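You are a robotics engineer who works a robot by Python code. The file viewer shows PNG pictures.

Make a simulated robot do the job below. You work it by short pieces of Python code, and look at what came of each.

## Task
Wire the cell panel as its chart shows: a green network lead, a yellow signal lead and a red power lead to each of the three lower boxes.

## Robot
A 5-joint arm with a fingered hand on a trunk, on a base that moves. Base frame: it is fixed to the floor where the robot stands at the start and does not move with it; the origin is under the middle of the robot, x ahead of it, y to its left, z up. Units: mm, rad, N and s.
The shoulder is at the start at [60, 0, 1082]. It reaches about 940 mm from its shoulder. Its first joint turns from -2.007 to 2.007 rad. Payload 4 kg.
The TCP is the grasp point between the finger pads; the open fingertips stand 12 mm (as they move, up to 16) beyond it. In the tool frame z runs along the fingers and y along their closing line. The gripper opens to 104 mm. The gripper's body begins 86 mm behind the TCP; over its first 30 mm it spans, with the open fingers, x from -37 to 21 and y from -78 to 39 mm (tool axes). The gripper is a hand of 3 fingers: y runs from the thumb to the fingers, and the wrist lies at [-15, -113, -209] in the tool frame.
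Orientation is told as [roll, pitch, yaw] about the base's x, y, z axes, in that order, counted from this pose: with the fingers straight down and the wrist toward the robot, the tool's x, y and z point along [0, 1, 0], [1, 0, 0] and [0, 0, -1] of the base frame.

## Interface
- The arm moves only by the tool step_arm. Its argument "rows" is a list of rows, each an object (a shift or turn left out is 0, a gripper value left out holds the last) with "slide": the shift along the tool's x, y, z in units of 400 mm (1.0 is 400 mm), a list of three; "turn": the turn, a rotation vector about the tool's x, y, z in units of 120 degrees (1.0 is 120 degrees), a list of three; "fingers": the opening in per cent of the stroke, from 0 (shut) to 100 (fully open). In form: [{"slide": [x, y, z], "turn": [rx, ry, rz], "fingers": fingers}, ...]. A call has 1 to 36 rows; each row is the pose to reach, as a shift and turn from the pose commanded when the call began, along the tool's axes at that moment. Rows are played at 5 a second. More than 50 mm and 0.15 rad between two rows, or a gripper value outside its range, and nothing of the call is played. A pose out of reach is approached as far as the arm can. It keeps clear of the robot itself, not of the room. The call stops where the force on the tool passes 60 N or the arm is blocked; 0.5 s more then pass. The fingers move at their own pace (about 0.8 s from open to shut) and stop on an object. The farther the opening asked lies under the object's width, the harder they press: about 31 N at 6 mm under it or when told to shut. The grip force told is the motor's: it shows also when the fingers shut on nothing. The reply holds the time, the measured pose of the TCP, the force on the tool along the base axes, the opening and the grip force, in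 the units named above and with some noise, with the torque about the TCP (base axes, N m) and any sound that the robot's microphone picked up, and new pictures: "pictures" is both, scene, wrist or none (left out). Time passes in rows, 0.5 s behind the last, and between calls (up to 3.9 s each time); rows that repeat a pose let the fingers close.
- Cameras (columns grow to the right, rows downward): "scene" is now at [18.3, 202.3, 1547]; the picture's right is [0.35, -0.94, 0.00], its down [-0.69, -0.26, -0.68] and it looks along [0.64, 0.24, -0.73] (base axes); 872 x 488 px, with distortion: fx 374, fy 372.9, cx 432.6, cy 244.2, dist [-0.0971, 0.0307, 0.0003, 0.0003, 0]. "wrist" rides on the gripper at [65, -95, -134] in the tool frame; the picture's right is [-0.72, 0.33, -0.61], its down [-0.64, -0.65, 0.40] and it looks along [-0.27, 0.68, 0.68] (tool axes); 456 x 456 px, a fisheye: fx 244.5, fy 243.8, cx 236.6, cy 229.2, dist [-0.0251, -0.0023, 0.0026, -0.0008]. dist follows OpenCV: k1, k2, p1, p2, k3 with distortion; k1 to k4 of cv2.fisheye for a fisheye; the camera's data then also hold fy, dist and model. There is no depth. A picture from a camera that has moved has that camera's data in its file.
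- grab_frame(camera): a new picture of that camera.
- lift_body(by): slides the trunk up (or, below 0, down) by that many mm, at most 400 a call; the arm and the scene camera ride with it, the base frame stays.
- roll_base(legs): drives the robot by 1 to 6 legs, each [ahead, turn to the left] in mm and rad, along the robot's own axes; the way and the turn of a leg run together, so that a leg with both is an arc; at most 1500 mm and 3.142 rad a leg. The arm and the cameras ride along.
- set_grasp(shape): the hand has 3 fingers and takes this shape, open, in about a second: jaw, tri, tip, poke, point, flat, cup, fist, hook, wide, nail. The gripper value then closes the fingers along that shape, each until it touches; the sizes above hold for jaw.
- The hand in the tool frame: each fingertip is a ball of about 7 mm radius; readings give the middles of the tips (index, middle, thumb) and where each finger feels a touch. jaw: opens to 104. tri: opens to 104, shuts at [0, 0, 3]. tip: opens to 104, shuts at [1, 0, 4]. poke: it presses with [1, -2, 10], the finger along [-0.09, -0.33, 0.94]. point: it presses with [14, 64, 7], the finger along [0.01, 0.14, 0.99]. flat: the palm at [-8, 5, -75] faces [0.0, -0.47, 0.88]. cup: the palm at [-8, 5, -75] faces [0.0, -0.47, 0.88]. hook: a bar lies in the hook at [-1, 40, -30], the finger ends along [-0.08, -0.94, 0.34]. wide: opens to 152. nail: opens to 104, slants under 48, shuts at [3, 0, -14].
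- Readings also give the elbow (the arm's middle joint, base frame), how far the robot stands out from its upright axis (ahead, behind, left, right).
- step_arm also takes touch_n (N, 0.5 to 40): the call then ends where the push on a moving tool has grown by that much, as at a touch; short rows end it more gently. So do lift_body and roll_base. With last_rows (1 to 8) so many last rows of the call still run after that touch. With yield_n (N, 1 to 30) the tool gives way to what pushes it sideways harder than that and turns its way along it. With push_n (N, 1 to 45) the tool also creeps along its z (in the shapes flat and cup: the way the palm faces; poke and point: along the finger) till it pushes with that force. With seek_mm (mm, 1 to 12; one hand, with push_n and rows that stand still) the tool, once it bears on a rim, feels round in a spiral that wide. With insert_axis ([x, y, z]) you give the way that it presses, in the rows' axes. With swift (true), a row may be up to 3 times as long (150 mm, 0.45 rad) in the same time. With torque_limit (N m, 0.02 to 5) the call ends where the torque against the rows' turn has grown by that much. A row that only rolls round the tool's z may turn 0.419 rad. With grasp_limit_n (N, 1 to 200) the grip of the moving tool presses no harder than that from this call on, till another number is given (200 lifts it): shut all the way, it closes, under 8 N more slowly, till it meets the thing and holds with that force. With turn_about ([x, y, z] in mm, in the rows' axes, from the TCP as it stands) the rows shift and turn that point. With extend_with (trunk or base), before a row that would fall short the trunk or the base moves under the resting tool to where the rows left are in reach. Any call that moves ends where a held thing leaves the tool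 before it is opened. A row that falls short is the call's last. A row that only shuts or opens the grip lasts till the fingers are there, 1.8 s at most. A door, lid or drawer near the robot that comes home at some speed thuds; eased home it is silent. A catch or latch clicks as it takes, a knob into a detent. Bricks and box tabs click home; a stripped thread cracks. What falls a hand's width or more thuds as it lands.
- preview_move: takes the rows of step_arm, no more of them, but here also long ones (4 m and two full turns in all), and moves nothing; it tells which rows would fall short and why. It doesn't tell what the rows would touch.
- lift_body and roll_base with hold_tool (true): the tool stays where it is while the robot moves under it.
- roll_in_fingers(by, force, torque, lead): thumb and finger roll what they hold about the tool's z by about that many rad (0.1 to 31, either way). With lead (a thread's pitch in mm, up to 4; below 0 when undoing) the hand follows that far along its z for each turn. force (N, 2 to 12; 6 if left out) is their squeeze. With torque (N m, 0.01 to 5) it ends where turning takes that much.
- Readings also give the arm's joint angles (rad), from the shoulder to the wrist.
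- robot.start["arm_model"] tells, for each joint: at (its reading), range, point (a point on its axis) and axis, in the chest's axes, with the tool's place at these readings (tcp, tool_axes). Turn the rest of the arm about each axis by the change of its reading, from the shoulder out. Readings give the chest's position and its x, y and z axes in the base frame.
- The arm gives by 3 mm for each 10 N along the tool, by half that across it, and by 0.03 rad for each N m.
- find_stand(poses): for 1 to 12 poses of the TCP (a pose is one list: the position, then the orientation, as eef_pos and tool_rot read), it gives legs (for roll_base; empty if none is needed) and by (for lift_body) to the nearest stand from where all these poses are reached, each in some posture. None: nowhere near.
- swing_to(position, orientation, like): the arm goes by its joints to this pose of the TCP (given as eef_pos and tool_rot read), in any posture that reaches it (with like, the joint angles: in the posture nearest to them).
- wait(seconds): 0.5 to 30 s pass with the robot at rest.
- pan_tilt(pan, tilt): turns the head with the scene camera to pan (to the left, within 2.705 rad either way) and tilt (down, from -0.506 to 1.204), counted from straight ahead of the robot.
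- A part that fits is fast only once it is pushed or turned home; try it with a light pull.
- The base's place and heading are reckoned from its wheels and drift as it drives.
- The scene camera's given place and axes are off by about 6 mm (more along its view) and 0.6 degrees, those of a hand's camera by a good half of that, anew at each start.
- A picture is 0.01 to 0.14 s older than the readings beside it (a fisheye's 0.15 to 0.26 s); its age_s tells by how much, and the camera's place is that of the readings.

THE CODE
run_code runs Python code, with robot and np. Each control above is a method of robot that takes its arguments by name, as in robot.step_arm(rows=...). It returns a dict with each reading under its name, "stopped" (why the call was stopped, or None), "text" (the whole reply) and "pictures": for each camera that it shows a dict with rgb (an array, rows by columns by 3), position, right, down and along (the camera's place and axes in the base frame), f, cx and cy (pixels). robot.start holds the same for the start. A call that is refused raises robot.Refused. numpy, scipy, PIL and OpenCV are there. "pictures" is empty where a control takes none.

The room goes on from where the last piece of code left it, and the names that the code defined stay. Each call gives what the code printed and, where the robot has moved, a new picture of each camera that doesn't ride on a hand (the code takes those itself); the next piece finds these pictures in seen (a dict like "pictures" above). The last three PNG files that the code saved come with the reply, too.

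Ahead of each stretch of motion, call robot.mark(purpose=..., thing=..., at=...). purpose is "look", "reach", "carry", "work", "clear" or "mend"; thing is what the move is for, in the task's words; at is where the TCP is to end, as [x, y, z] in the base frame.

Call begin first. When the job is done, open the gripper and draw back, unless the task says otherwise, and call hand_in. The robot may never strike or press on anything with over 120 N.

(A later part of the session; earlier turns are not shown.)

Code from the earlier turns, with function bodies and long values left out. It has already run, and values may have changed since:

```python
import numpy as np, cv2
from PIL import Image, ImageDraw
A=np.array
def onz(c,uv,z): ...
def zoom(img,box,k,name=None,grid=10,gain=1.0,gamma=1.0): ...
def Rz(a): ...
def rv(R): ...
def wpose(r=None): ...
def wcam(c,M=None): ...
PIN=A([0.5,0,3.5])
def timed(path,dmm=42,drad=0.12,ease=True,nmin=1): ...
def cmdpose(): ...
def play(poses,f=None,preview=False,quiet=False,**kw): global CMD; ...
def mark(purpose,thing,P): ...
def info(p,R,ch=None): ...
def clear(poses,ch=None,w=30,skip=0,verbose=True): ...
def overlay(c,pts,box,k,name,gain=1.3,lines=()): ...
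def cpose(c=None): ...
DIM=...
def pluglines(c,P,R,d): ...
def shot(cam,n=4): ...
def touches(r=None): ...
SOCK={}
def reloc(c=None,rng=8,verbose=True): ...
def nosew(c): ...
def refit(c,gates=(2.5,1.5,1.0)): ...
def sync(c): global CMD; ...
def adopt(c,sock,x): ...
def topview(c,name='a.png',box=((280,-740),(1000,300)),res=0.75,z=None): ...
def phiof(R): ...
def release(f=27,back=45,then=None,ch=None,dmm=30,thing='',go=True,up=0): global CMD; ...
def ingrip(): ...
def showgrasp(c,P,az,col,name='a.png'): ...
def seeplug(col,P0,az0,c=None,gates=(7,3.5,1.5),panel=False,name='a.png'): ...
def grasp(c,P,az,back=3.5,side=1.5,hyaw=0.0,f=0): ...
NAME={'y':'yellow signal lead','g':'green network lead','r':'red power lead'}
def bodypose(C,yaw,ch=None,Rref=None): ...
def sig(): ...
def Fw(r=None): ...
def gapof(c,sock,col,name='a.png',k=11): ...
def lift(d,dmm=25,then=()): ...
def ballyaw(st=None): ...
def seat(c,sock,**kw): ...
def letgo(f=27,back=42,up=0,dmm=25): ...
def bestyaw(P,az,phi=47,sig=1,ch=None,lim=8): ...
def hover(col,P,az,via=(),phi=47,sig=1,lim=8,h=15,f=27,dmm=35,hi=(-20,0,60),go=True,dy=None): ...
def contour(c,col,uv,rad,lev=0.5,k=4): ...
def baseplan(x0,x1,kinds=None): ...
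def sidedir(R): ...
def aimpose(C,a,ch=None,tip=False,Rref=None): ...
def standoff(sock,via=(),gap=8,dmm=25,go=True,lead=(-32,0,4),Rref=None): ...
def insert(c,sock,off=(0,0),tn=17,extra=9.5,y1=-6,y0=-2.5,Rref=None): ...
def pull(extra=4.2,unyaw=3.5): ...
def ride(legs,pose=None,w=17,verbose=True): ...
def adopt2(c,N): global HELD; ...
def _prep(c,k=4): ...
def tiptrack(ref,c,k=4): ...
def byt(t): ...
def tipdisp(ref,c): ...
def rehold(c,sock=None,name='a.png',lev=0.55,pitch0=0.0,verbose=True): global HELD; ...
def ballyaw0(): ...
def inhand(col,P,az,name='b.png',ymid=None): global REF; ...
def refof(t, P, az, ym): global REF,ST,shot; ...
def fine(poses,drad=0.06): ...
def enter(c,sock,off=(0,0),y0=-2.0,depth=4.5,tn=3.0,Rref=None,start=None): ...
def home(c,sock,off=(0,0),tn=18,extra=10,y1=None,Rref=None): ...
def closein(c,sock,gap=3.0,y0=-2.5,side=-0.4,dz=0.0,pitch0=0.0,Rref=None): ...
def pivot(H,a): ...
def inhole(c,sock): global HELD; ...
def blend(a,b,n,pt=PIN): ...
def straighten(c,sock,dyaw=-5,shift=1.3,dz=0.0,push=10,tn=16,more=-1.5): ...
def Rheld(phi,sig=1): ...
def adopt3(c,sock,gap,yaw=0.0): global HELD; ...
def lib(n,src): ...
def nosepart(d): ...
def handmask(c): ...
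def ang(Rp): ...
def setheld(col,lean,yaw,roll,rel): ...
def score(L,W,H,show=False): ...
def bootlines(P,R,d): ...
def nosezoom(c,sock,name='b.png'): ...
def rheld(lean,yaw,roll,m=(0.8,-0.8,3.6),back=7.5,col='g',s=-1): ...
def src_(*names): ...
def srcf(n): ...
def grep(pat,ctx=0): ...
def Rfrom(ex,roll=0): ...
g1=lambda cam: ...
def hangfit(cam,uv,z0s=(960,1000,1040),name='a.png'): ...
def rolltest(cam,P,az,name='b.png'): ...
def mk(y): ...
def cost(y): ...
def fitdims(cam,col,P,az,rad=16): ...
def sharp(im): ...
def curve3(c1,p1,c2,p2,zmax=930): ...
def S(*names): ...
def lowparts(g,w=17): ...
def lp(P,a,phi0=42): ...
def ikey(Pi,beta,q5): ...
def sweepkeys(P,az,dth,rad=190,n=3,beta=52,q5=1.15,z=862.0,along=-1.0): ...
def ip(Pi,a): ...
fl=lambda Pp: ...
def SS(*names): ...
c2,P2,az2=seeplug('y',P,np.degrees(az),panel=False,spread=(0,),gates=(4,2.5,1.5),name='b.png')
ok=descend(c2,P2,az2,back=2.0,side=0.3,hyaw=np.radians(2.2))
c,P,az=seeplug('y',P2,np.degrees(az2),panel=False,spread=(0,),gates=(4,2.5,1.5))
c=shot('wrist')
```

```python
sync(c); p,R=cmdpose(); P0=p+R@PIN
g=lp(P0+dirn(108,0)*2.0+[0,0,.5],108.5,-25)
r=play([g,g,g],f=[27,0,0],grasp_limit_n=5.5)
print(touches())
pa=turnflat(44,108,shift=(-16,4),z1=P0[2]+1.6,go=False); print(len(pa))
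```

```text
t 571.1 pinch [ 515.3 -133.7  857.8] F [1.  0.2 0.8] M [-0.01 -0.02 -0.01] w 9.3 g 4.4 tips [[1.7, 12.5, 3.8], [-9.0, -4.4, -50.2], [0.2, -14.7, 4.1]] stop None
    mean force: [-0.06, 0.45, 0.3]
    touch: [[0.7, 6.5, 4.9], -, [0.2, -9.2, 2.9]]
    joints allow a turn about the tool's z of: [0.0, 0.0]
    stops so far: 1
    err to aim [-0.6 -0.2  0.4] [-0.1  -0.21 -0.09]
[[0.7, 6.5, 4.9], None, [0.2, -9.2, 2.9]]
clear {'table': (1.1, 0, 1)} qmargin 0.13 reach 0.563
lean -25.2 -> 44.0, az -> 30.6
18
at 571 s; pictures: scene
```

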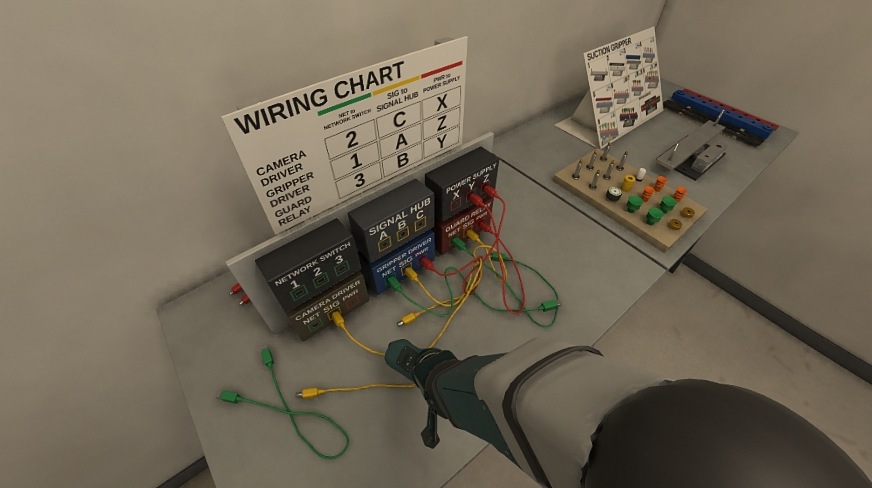

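```python
mark('carry',NAME['y'],P0+[-16,4,2])
azn,P1=turnflat(44,108,shift=(-16,4),z1=P0[2]+1.8)
c=reloc(); cs=shot('scene',n=8); cf=scenefix(cs); p,R=c['tool']; print((p+R@PIN).round(1))
Q,Rq=fit3([c['fix'],cf],'y',p+R@PIN+dirn(azn,0)*3-[0,0,1],azn,5,rolls=(0,22),ground=False); print('pinch rel',(Rq.T@(p+R@PIN-Q)).round(1))
```

```text
clear {'table': (1.1, 0, 1)} qmargin 0.13 reach 0.563
lean -25.2 -> 44.0, az -> 30.6
t 575.4 pinch [ 502.  -130.4  859.5] F [-0.8 -0.1  0.6] M [0.01 0.01 0.03] w 5.0 g 3.1 tips [[1.6, 10.3, 4.7], [-8.2, -4.1, -53.5], [-2.0, -13.2, 2.3]] stop None
    touch: [[0.1, 7.1, 4.5], -, [-0.6, -10.1, 3.6]]
    joints allow a turn about the tool's z of: [0.0, 0.0]
    stops so far: 1
    err to aim [ 2.1 -0.9  0.7] [ 0.17 -0.17 -0.24]
panel n 301 med px 0.05 shift [-2.  -2.   1.4] rot [0.03 0.13 1.45] sd [0.22 0.33 0.59]
scene shift px [0.9 0.2] score 7.0
[ 500.5 -130.5  860.6]
roll0 0 score -16.5 [ 500.8 -127.7  863. ] [ 47.7  16.2 -16.2] [67, 55] [-0.01  0.38]
roll0 22 score -17.7 [ 499.4 -127.3  865. ] [45.5 15.2 41.2] [67, 49] [-0.03  0.34]
pinch rel [-2.6 -4.9 -0.9]
at 578 s; pictures: scene, a.png
```

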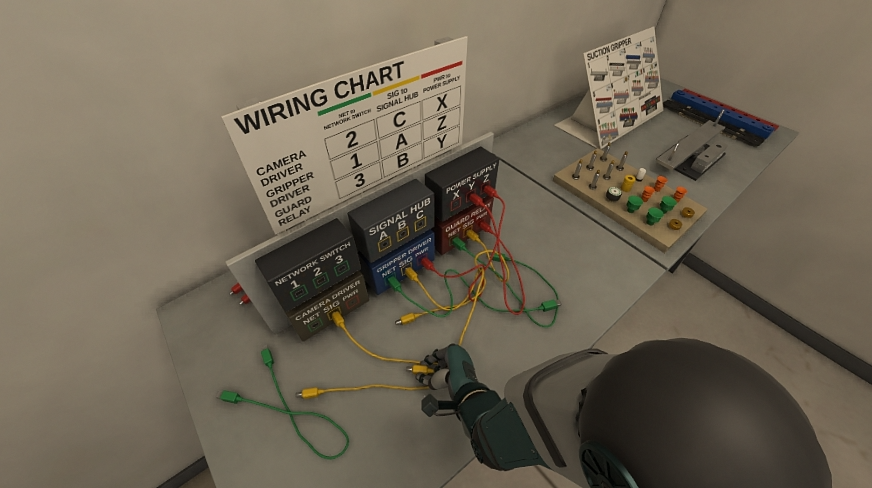

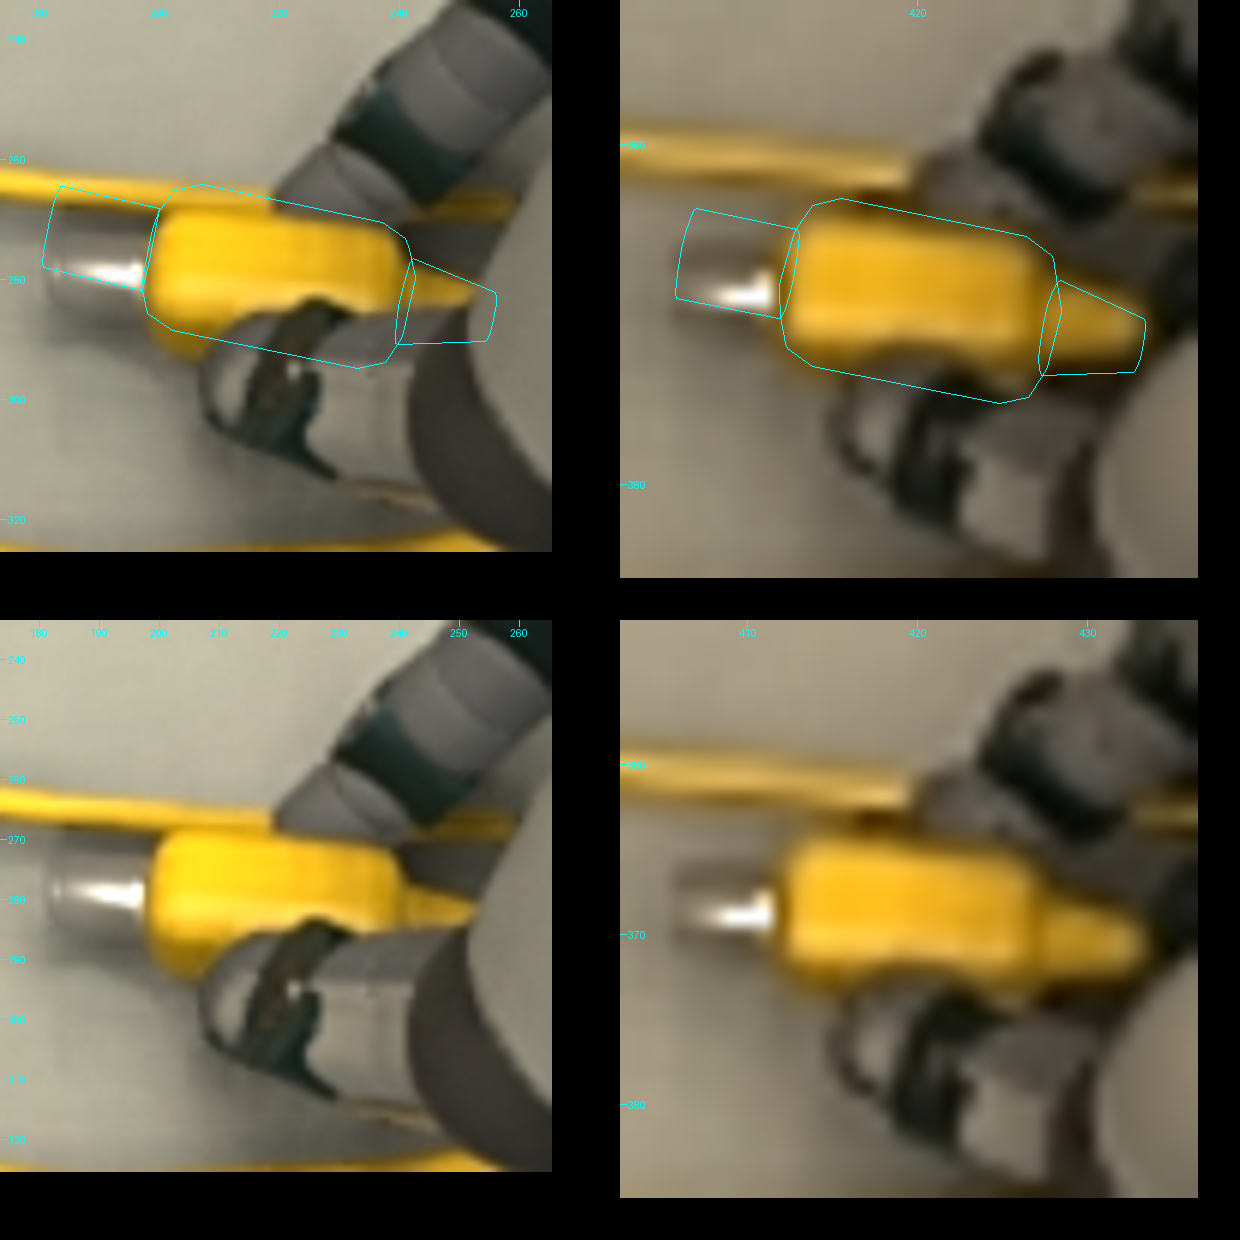

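```python
Q,Rq=fit3([c['fix'],cf],'y',p+R@PIN+dirn(azn,0)*2-[0,0,2],46,0,rolls=(0,22),ground=True,noses=[A([182,277.5]),A([405.8,368.2])]); print('pinch rel',(Rq.T@(p+R@PIN-Q)).round(1))
HELD=dict(col='y',P=R.T@(Q-p),R=R.T@Rq); print(heldinfo(), c['st']['fingertips'],c['st']['touch'],c['st']['grasp_force'])
zoom(cf,(360,220,560,420),6,'b.png',20,gain=1.4)
```

```text
roll0 0 score -18.9 [ 501.1 -127.6  860.4] [ 50.3  11.  -15. ] [75, 48] [0.08 0.28]
roll0 22 score -18.5 [ 500.8 -127.5  861. ] [50.4 10.9 33.8] [72, 44] [0.05 0.23]
pinch rel [-2.6 -1.6  0.3]
lean 32.2 yaw 18.0 roll 10.8 pinch rel [-2.6 -1.6  0.3] [[1.6, 10.3, 4.7], [-8.2, -4.1, -53.5], [-2.0, -13.2, 2.3]] [[0.1, 7.1, 4.5], None, [-0.6, -10.1, 3.6]] 3.1
at 578 s; pictures: a.png, b.png
```

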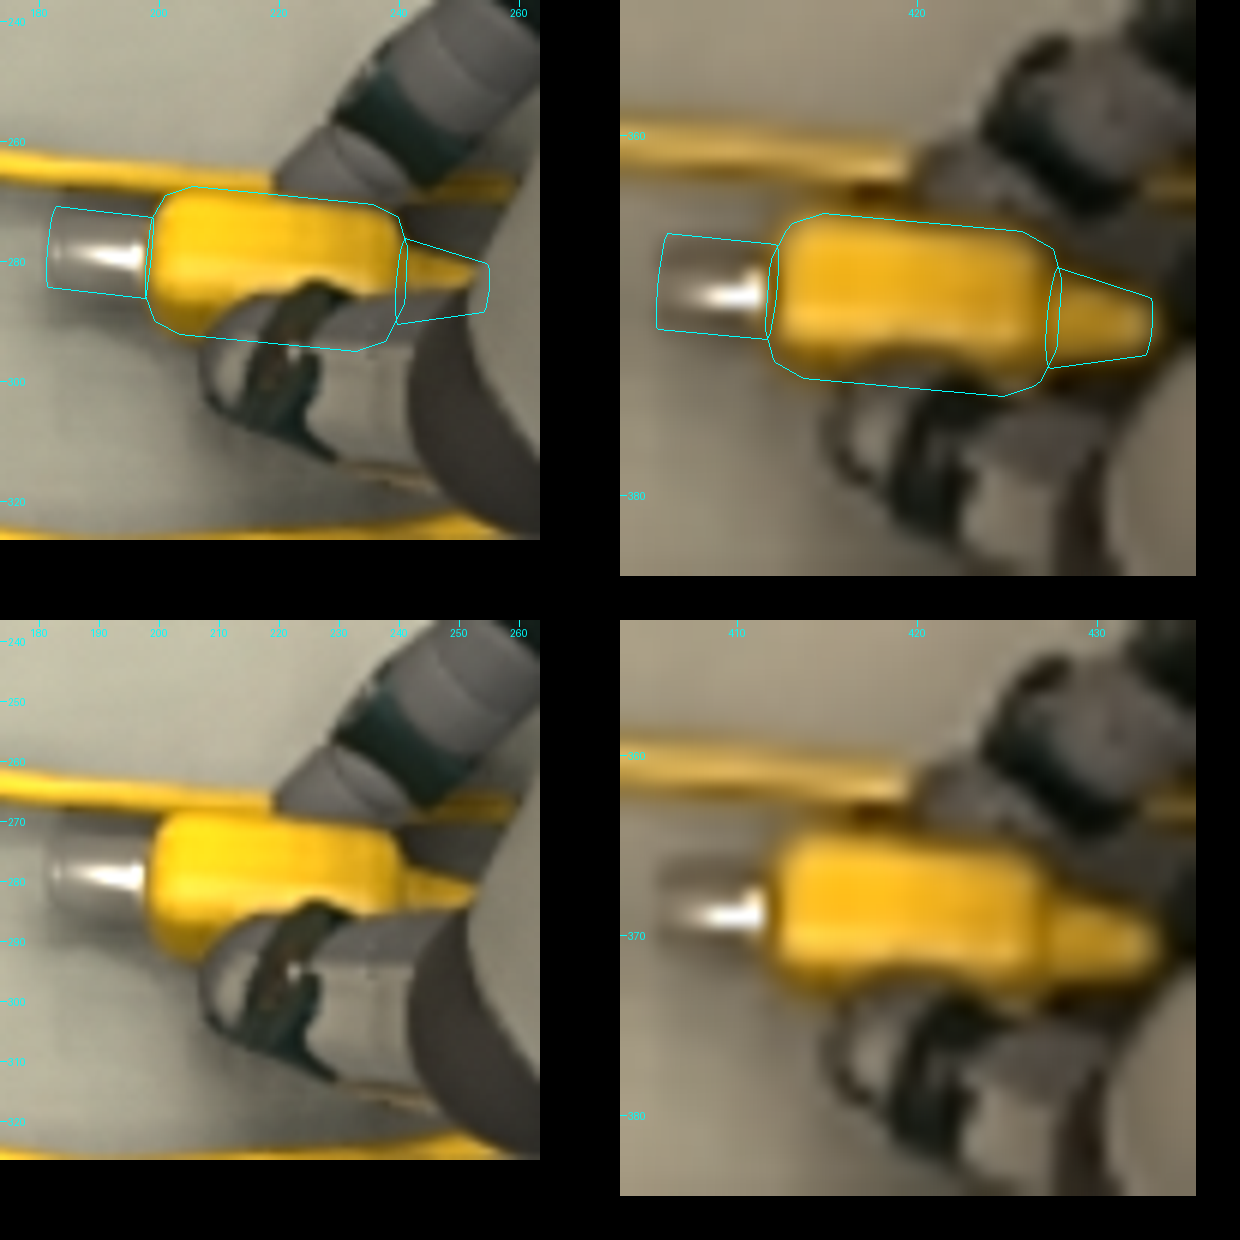

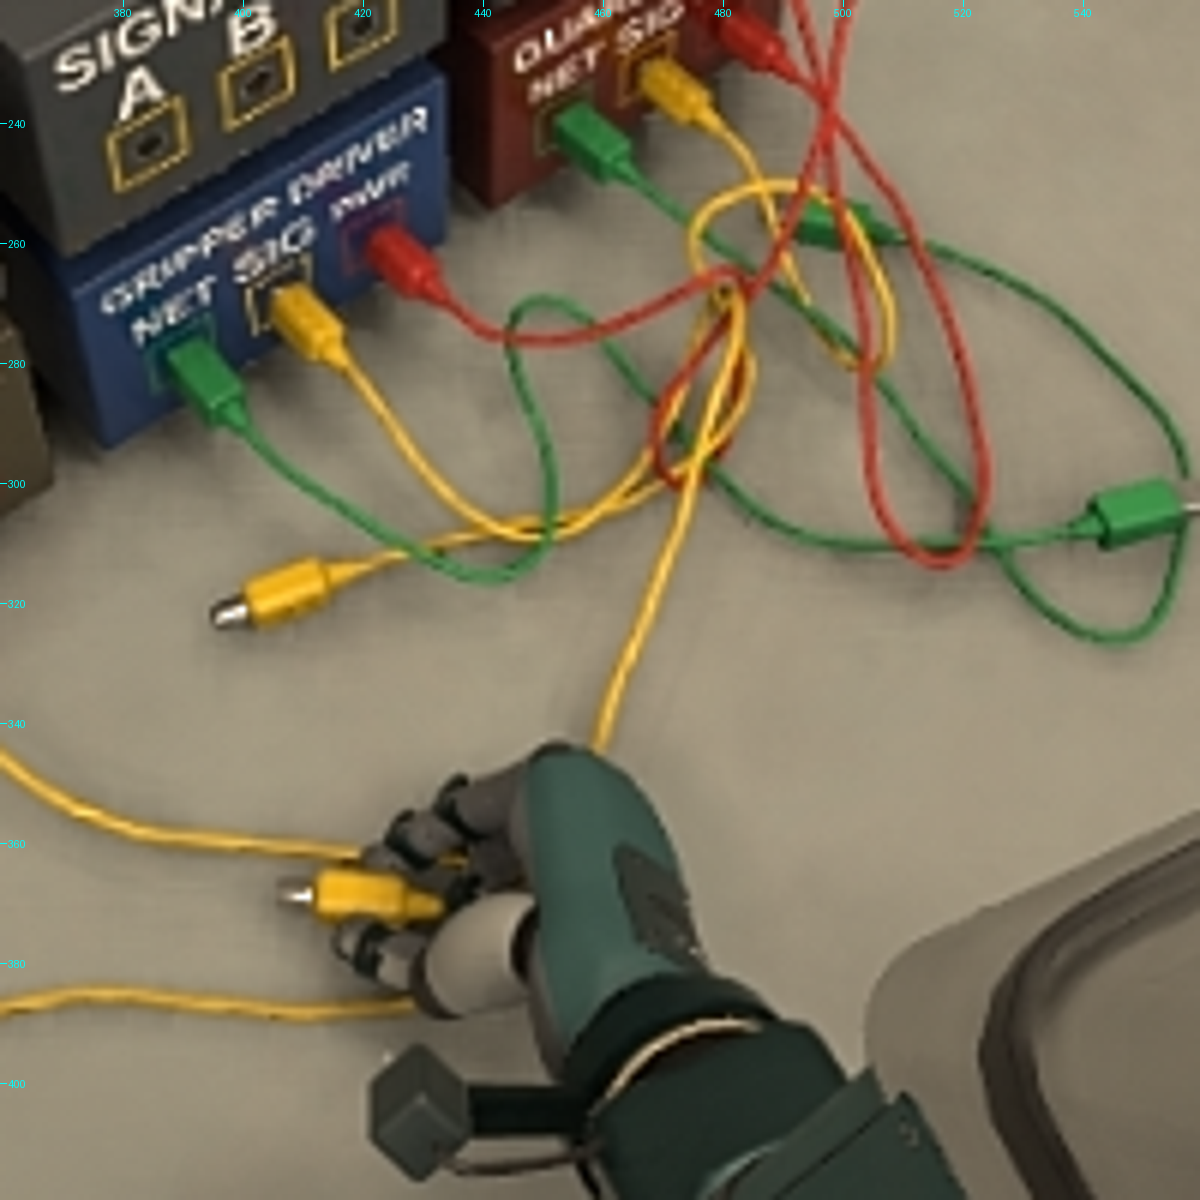

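```python
sync(c); k=key5(); print(k.round(2))
keys=[k+[2,-6,7,0,0],k+[22,-55,13,0,0]]
pa=timed(path5(keys),dmm=16); clear(pa,w=17); r=play(pa)
c=reloc(verbose=False); cs=shot('scene',n=8); cf=scenefix(cs); refit2(c,cf,sy=12,sp=15)
zoom(cf,(360,220,560,420),6,'b.png',20,gain=1.4)
```

```text
[ 500.52 -130.53  860.58   35.21    1.01]
clear {'table': (7.9, 0, 0)} qmargin 0.14 reach 0.493
t 580.0 pinch [ 521.1 -184.9  872.7] F [-0.4 -0.2 -0.9] M [-0.01 -0.    0.01] w 5.1 g 3.4 tips [[1.6, 10.3, 4.7], [-8.2, -4.1, -53.5], [-1.2, -13.8, 2.8]] stop None
    touch: [[0.0, 7.0, 3.9], -, [0.1, -8.7, 4.7]]
    joints allow a turn about the tool's z of: [0.0, 0.0]
    stops so far: 1
    err to aim [-1.5  0.6 -0.9] [ 0.3  -0.05 -0.27]
scene shift px [-1.1  1. ] score 7.0
n 91/141 27/99 [0.22 0.12]
lean 38.4 yaw 18.7 roll 14.7 pinch rel [-2.6 -0.9  2.3]
at 580 s; pictures: scene, a.png, b.png
```

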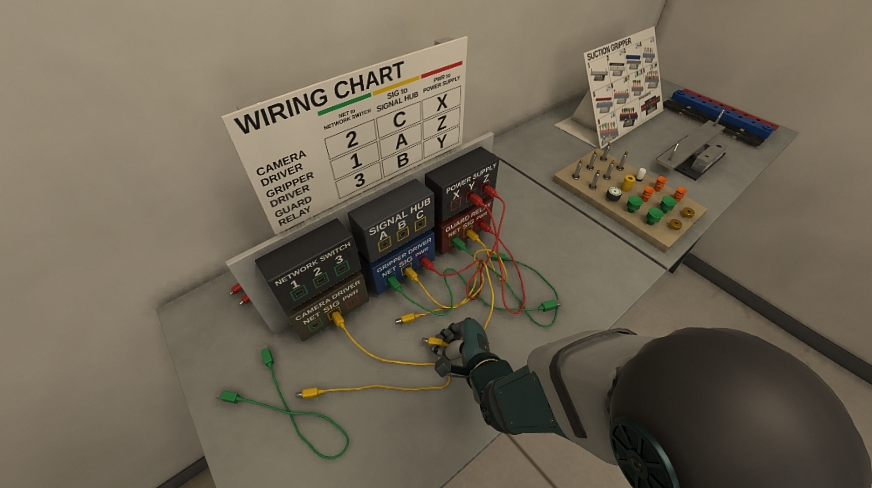

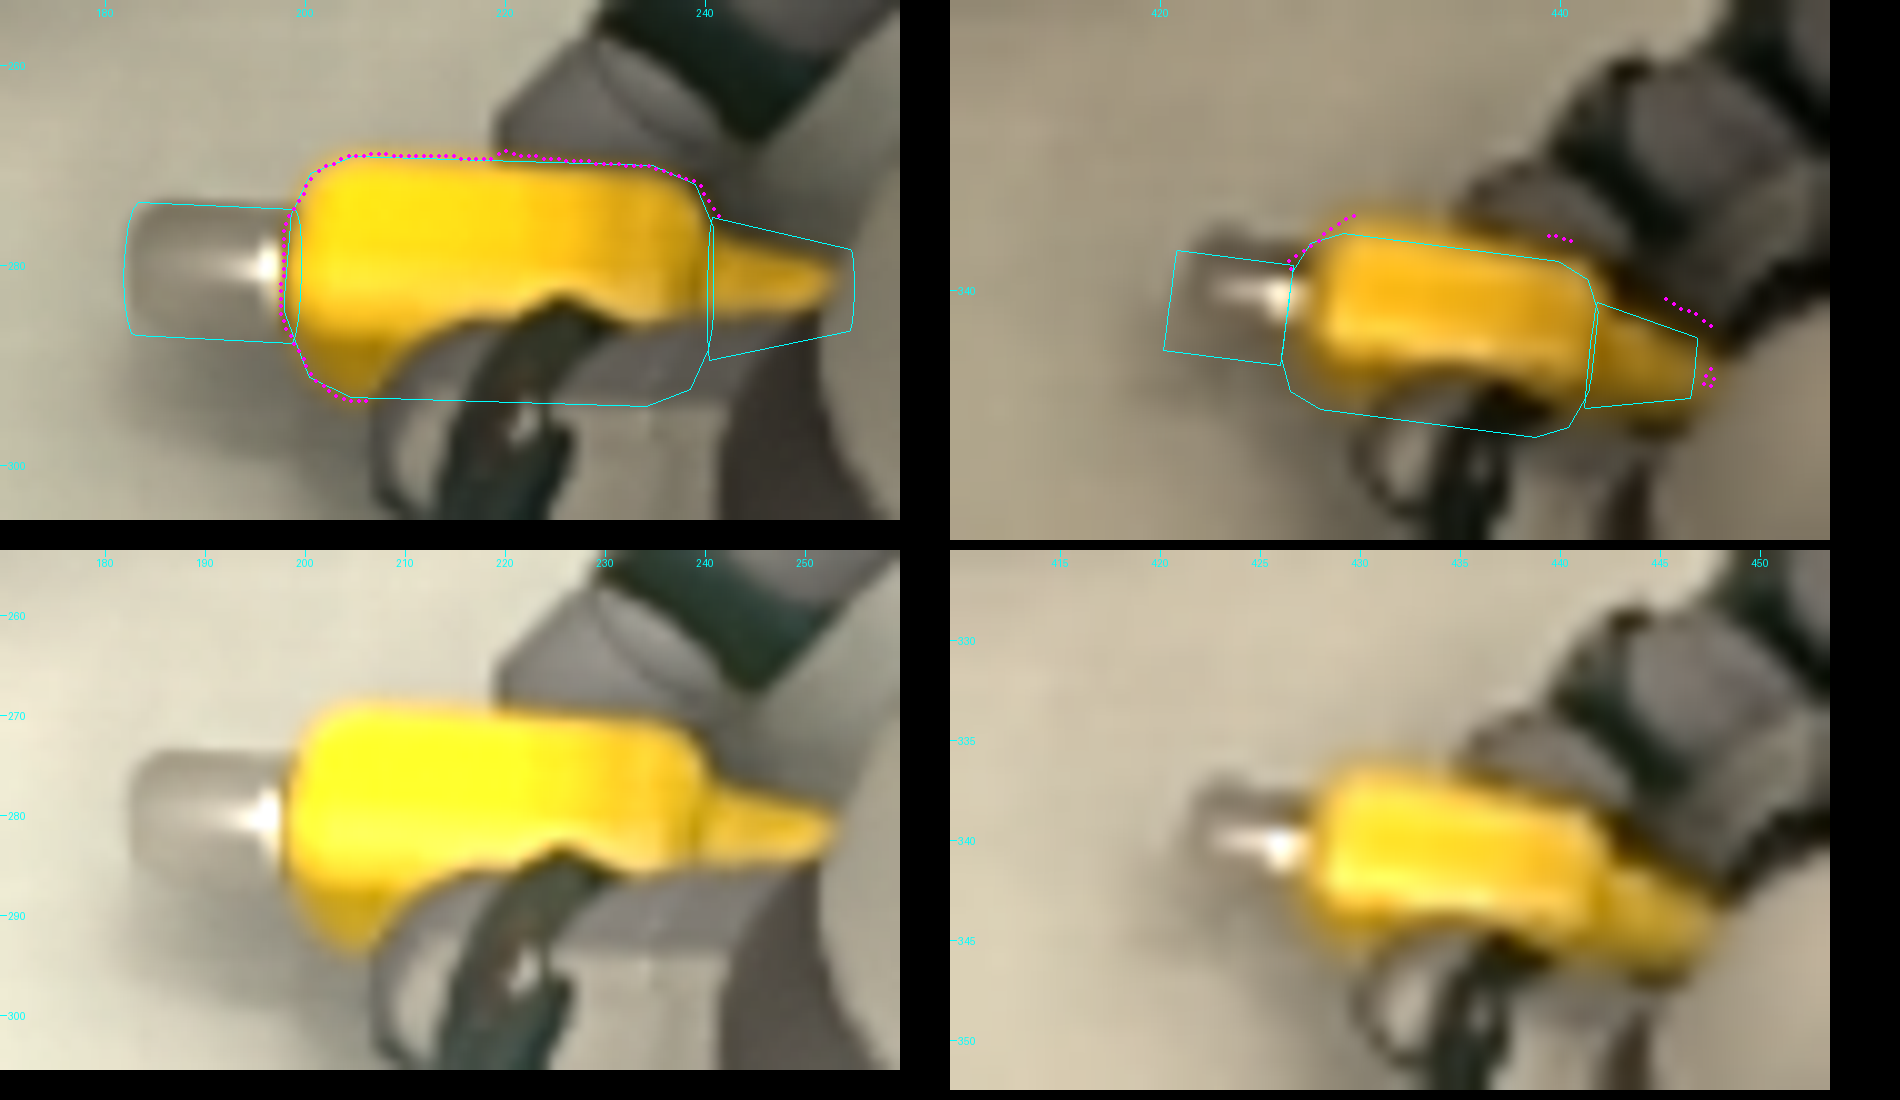

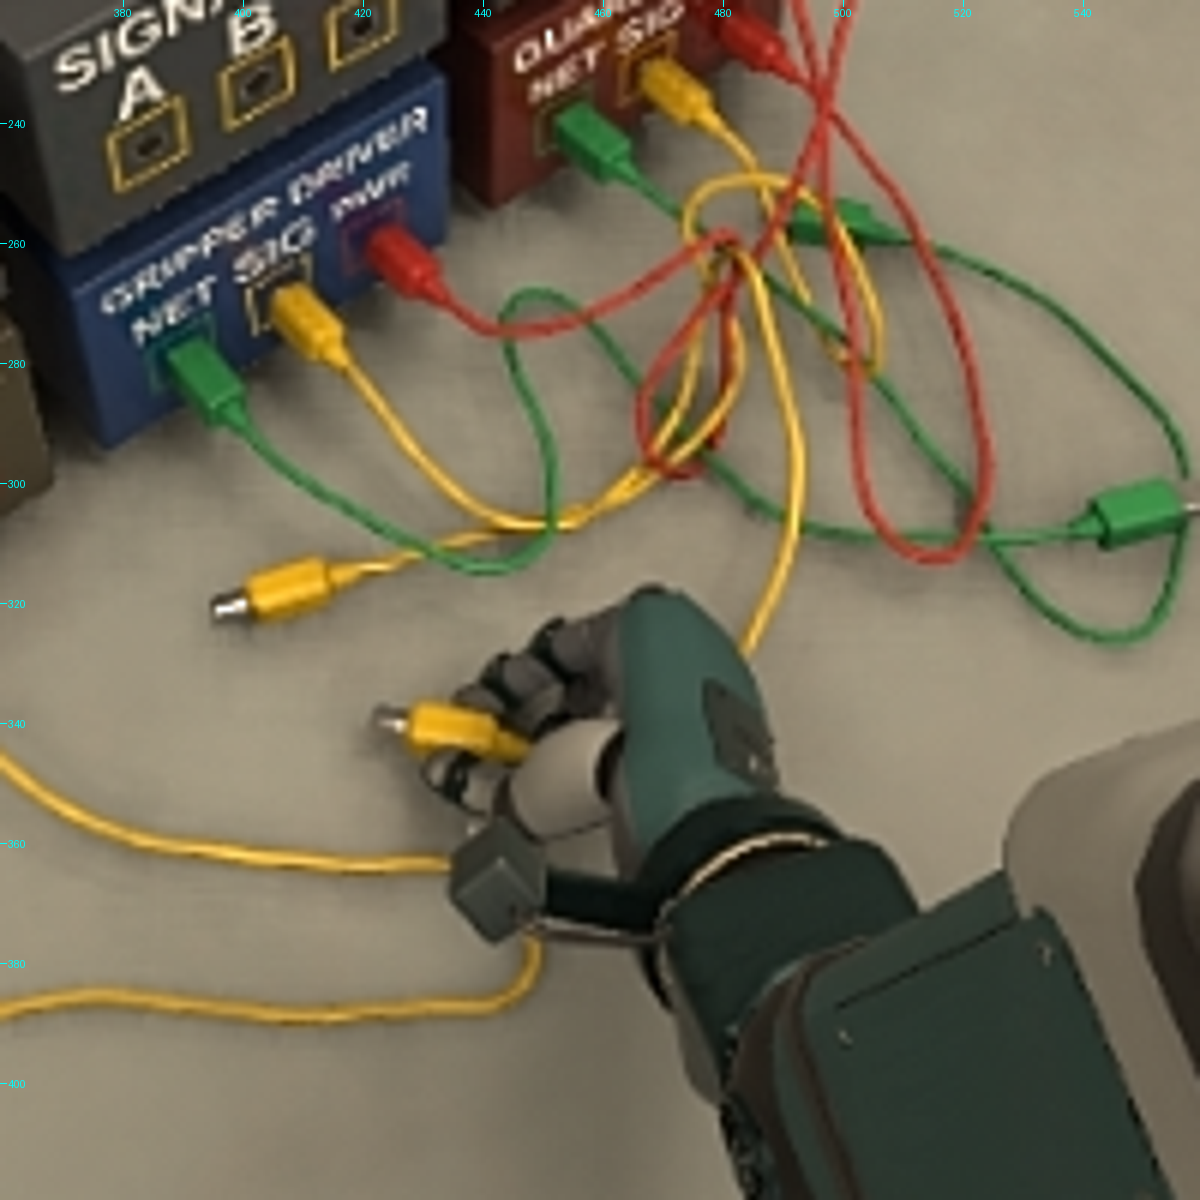

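```python
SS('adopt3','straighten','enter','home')
print(heldinfo())
for yaw in (0,):
    g=aimpose(SOCK['A']+[-7,0,0],yaw,tip=True); print(np.degrees(g[2]),key5(g[:2]).round(2),info(*g[:2])); clear([aimpose(SOCK['A']+[7,0,0],yaw,tip=True)[:2]],w=17); print(g[1].round(2))
H0=HELD; HELD=fakeheld('y',44); g=aimpose(SOCK['A']+[7,0,0],0,tip=True); print(np.degrees(g[2]),key5(g[:2]).round(2),info(*g[:2])); print(g[1].round(2)); HELD=H0
```

```text
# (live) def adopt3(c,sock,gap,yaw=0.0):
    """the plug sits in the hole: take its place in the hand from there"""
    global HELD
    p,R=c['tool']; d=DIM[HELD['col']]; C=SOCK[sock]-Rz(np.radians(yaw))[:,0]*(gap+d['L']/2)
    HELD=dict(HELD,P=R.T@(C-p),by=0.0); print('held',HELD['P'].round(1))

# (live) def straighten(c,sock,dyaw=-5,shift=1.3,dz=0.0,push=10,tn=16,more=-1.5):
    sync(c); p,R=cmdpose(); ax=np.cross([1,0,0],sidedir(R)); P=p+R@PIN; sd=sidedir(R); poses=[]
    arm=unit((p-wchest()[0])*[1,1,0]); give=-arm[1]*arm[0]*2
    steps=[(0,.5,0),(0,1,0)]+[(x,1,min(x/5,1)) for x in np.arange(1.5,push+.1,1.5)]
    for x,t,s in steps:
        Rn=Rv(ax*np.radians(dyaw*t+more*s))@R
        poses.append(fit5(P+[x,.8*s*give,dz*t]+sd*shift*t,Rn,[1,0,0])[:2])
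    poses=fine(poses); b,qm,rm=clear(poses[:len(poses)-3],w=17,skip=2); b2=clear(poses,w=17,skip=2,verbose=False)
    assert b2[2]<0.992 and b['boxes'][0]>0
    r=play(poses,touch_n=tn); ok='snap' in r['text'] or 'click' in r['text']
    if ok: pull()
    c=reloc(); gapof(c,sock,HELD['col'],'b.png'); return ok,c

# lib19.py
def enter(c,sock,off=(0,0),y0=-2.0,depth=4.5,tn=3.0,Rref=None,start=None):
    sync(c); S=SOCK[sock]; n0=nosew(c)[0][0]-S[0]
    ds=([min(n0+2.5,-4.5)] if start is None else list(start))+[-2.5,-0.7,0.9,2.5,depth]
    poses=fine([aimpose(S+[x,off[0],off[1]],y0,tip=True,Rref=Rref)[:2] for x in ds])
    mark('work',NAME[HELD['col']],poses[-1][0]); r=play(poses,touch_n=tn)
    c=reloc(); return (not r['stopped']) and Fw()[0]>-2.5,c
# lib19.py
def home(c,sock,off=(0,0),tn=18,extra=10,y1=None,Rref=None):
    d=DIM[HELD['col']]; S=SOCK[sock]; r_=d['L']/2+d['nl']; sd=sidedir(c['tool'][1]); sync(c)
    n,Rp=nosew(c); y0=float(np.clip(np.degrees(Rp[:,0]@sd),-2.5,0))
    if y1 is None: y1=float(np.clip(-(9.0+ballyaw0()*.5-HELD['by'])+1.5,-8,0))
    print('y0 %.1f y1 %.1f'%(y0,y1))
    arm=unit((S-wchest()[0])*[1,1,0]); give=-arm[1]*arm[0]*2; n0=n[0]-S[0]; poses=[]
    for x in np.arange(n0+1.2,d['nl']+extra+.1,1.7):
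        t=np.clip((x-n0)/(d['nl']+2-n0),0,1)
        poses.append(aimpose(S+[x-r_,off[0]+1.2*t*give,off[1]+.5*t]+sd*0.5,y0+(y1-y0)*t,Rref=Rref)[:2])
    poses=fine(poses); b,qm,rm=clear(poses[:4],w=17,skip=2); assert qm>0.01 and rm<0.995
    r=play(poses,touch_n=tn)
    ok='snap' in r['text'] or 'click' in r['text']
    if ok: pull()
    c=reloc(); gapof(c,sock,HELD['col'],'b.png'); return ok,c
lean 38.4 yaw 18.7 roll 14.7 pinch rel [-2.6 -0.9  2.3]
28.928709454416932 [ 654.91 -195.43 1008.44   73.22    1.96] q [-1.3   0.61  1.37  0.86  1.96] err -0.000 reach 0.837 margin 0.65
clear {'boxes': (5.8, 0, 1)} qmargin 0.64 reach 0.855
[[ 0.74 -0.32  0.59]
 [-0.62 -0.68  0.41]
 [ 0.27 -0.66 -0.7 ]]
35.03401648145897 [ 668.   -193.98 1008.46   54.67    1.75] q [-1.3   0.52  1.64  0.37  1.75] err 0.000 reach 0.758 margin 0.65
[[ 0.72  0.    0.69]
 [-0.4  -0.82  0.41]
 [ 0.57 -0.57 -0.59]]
at 580 s; pictures: none, as the robot has not moved
```

```python
sync(c); k=key5()
keys=[k+[0,-4,14,0,0],(535,-200,945,48,1.35)]
pa=tosock('A',keys,gap=8,yaw=0,lead=(-36,-3,-2),dmm=26,go=False)
mark('carry',NAME['y'],pa[-1][0]); r=play([cmdpose()]+pa,f=0,grasp_limit_n=14)
c=see2('A',sy=6,sp=8); print(Fw()); zoom(c['cf'],(340,180,560,380),6,'b.png',20,gain=1.4)
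```

```text
clear {'table': (24.0, 0, 0), 'boxes': (20.8, 12, 1)} qmargin 0.24 reach 0.835
13 rows; roll 28.9 [ 653.91 -195.43 1008.44   73.22    1.96]
t 583.3 pinch [ 651.8 -192.3 1009.2] F [-0.1 -0.2  0.1] M [ 0.02 -0.04  0.  ] w 3.7 g 6.8 tips [[1.6, 10.3, 4.7], [-7.7, -1.9, -59.2], [0.1, -13.3, 2.9]] stop None
    touch: [[0.0, 7.1, 3.7], -, [0.1, -9.9, 4.0]]
    joints allow a turn about the tool's z of: [0.0, 0.0]
    stops so far: 1
    err to aim [-2.1  3.2  0.7] [-0.13 -0.66  0.09]
scene shift px [0.6 0.9] score 4.4
n 94/158 54/155 [-0.32 -0.01]
A nose [-10.1  -1.1  -2.9] yaw,pitch,roll [ 2.  -9.1 37.4] | lean 46.7 yaw 13.3 roll 9.1 pinch rel [-2.4 -1.3  1.2]
[-0.053 -0.217  0.1  ]
at 583 s; pictures: scene, a.png, b.png
```

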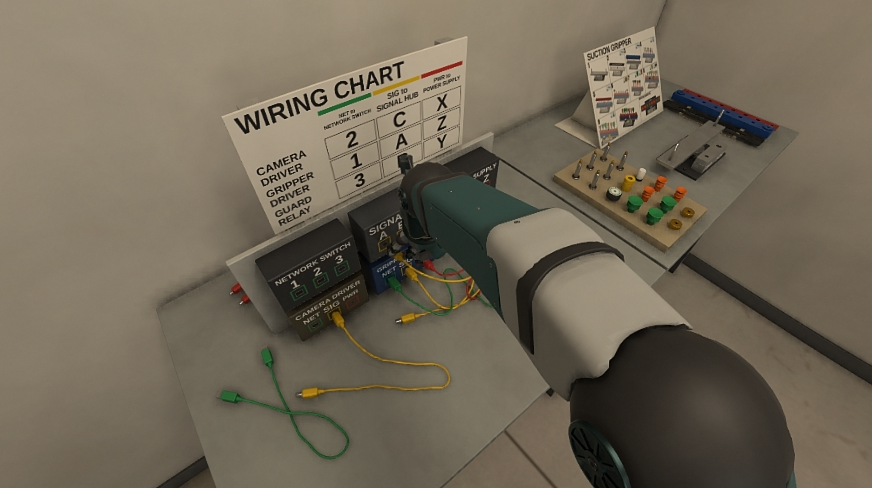

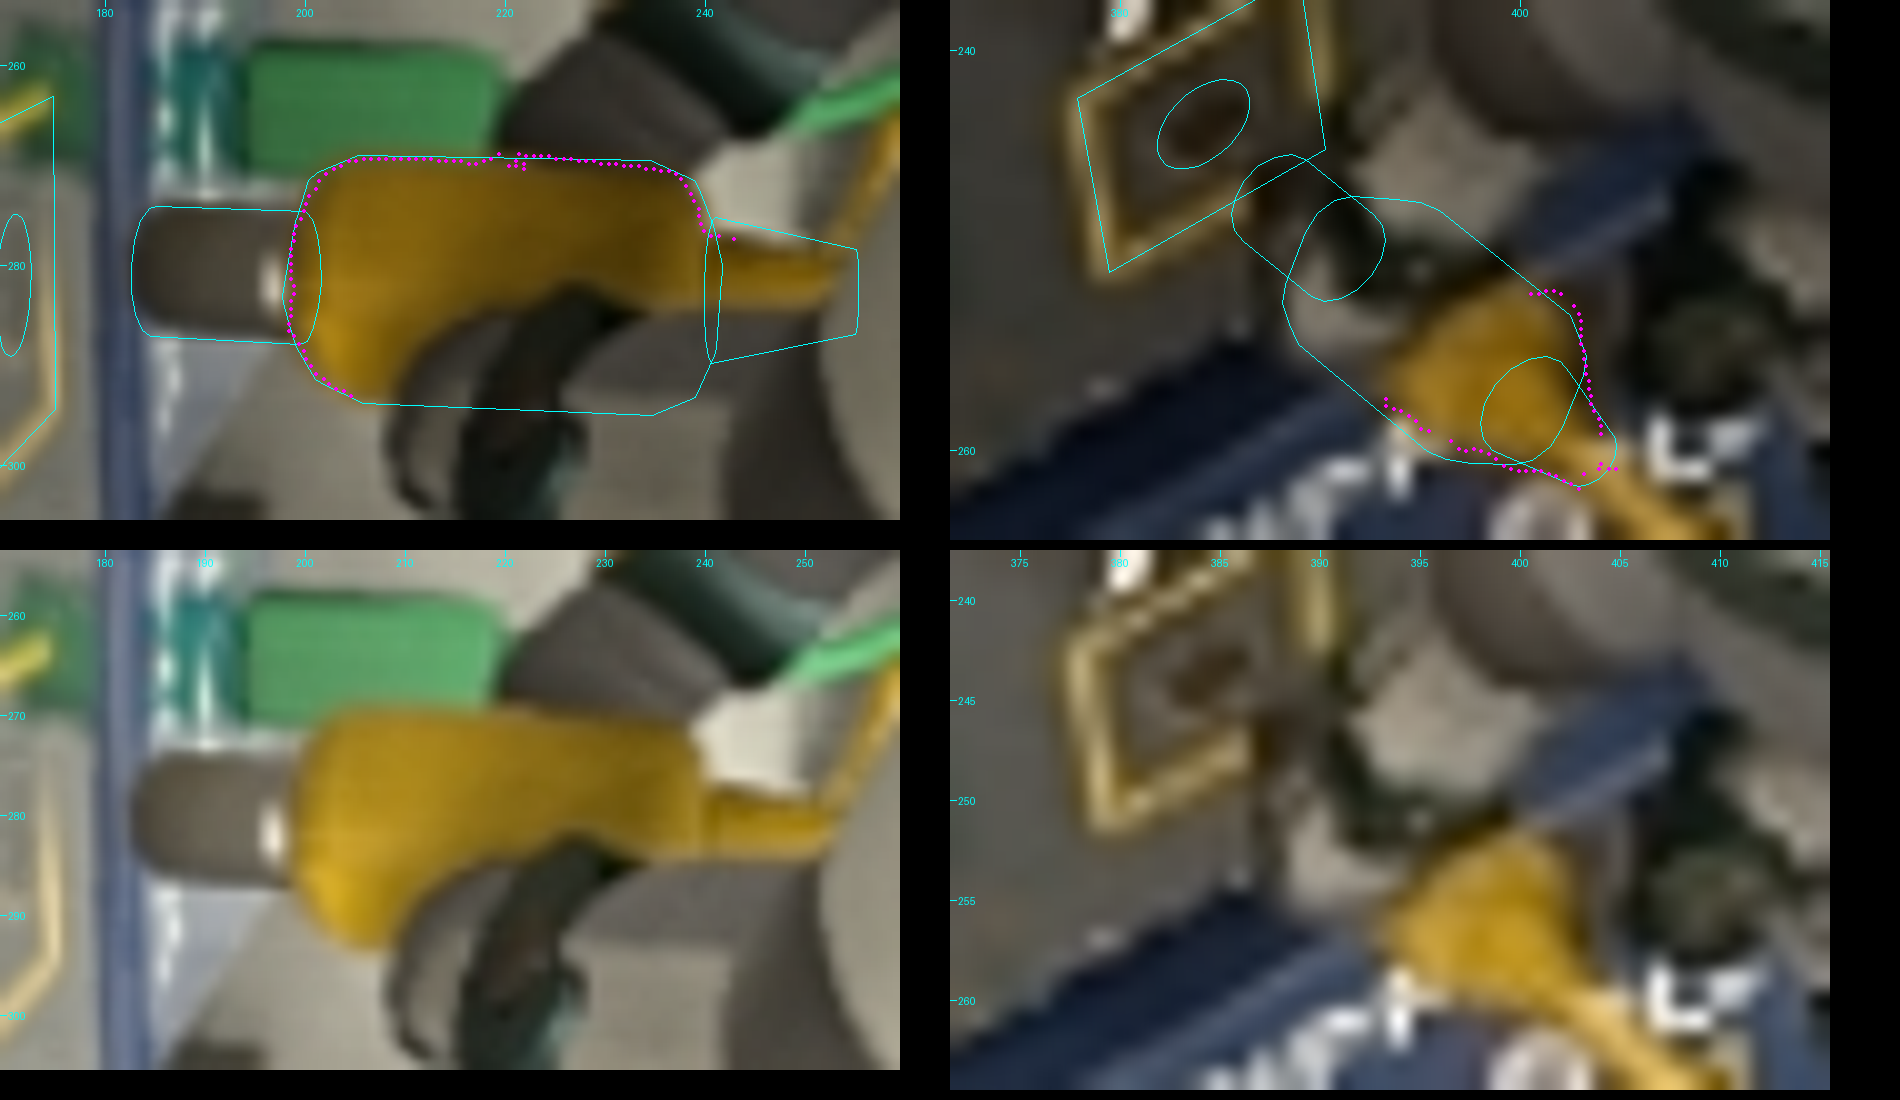

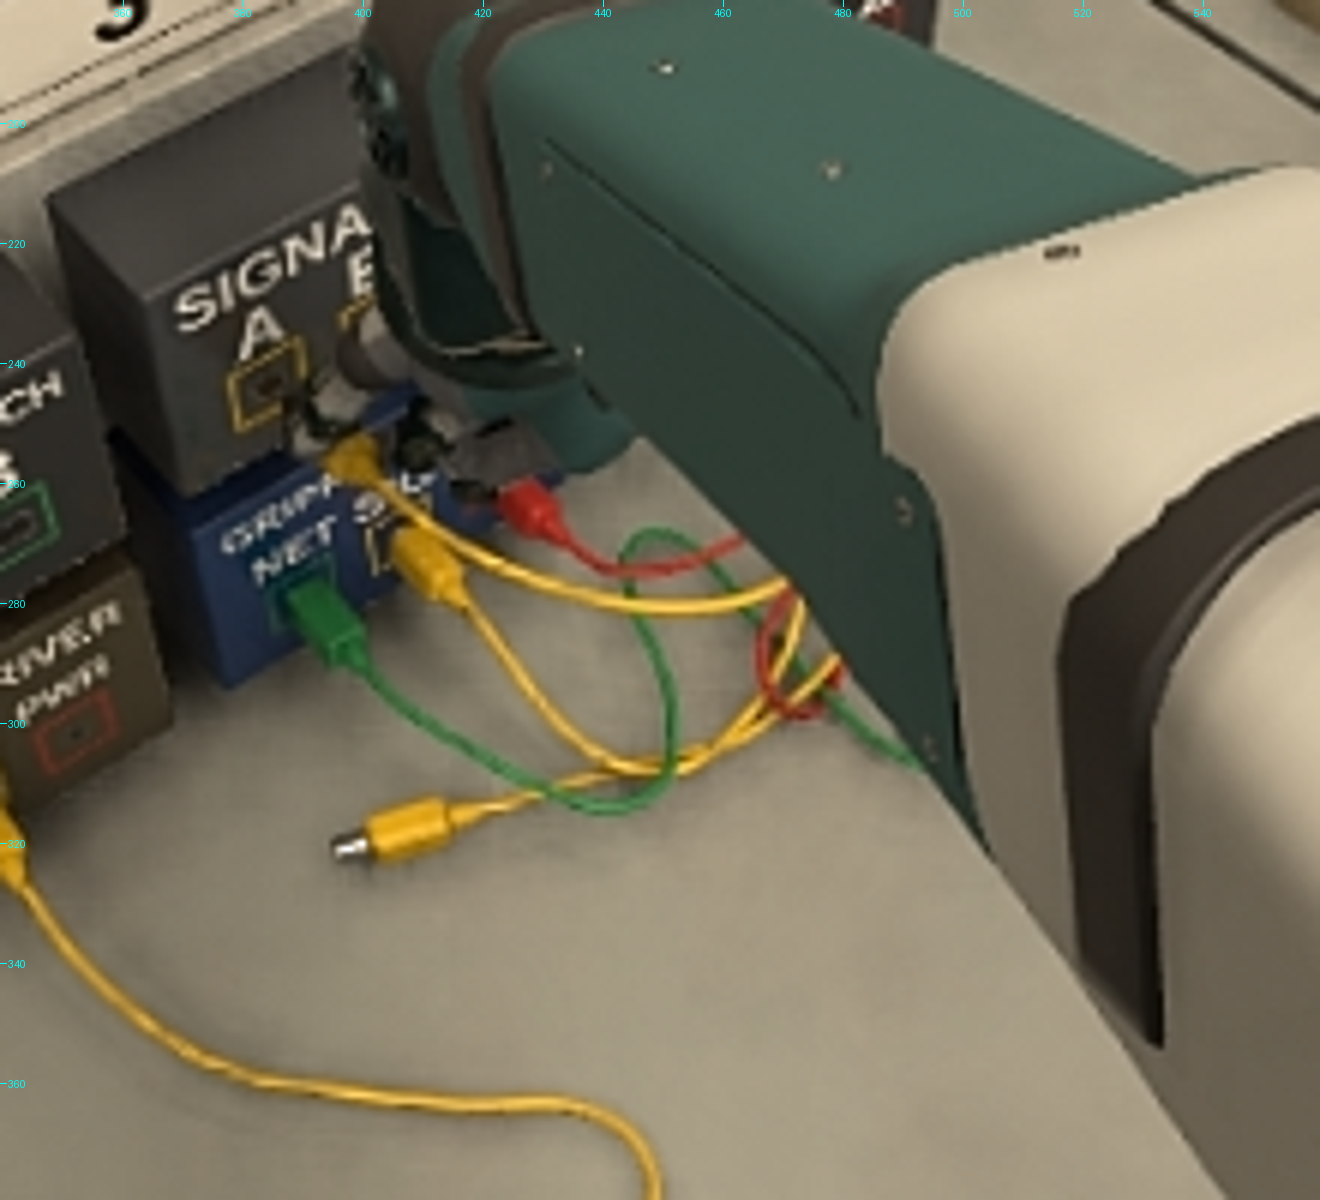

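```python
cs=shot('scene',n=24); cf=scenefix(cs,'A'); p,R=c['tool']
O=Image.new('RGB',(1800,1200)); box=(378,238,408,268-5); k=28
H1=setheld('y',38.4,18.7,14.7,(-2.6,-.9,2.3))
for i,H in enumerate((HELD,H1)):
    L=pluglines(cf,p+R@H['P'],R@H['R'],DIM['y']); O.paste(overlay(cf,[],box,k,None,lines=L,gain=2.5),(900*i,0))
O.paste(zoom(cf,box,k,None,5,gain=3.2,gamma=.9),(0,620)); O.save('a.png')
cw=shot('wrist',n=12); zoom(cw,(160,250,260,310),16,'b.png',10,gain=2.0,gamma=.9)
```

```text
scene shift px [0.6 0.9] score 4.4
at 583 s; pictures: a.png, b.png
```

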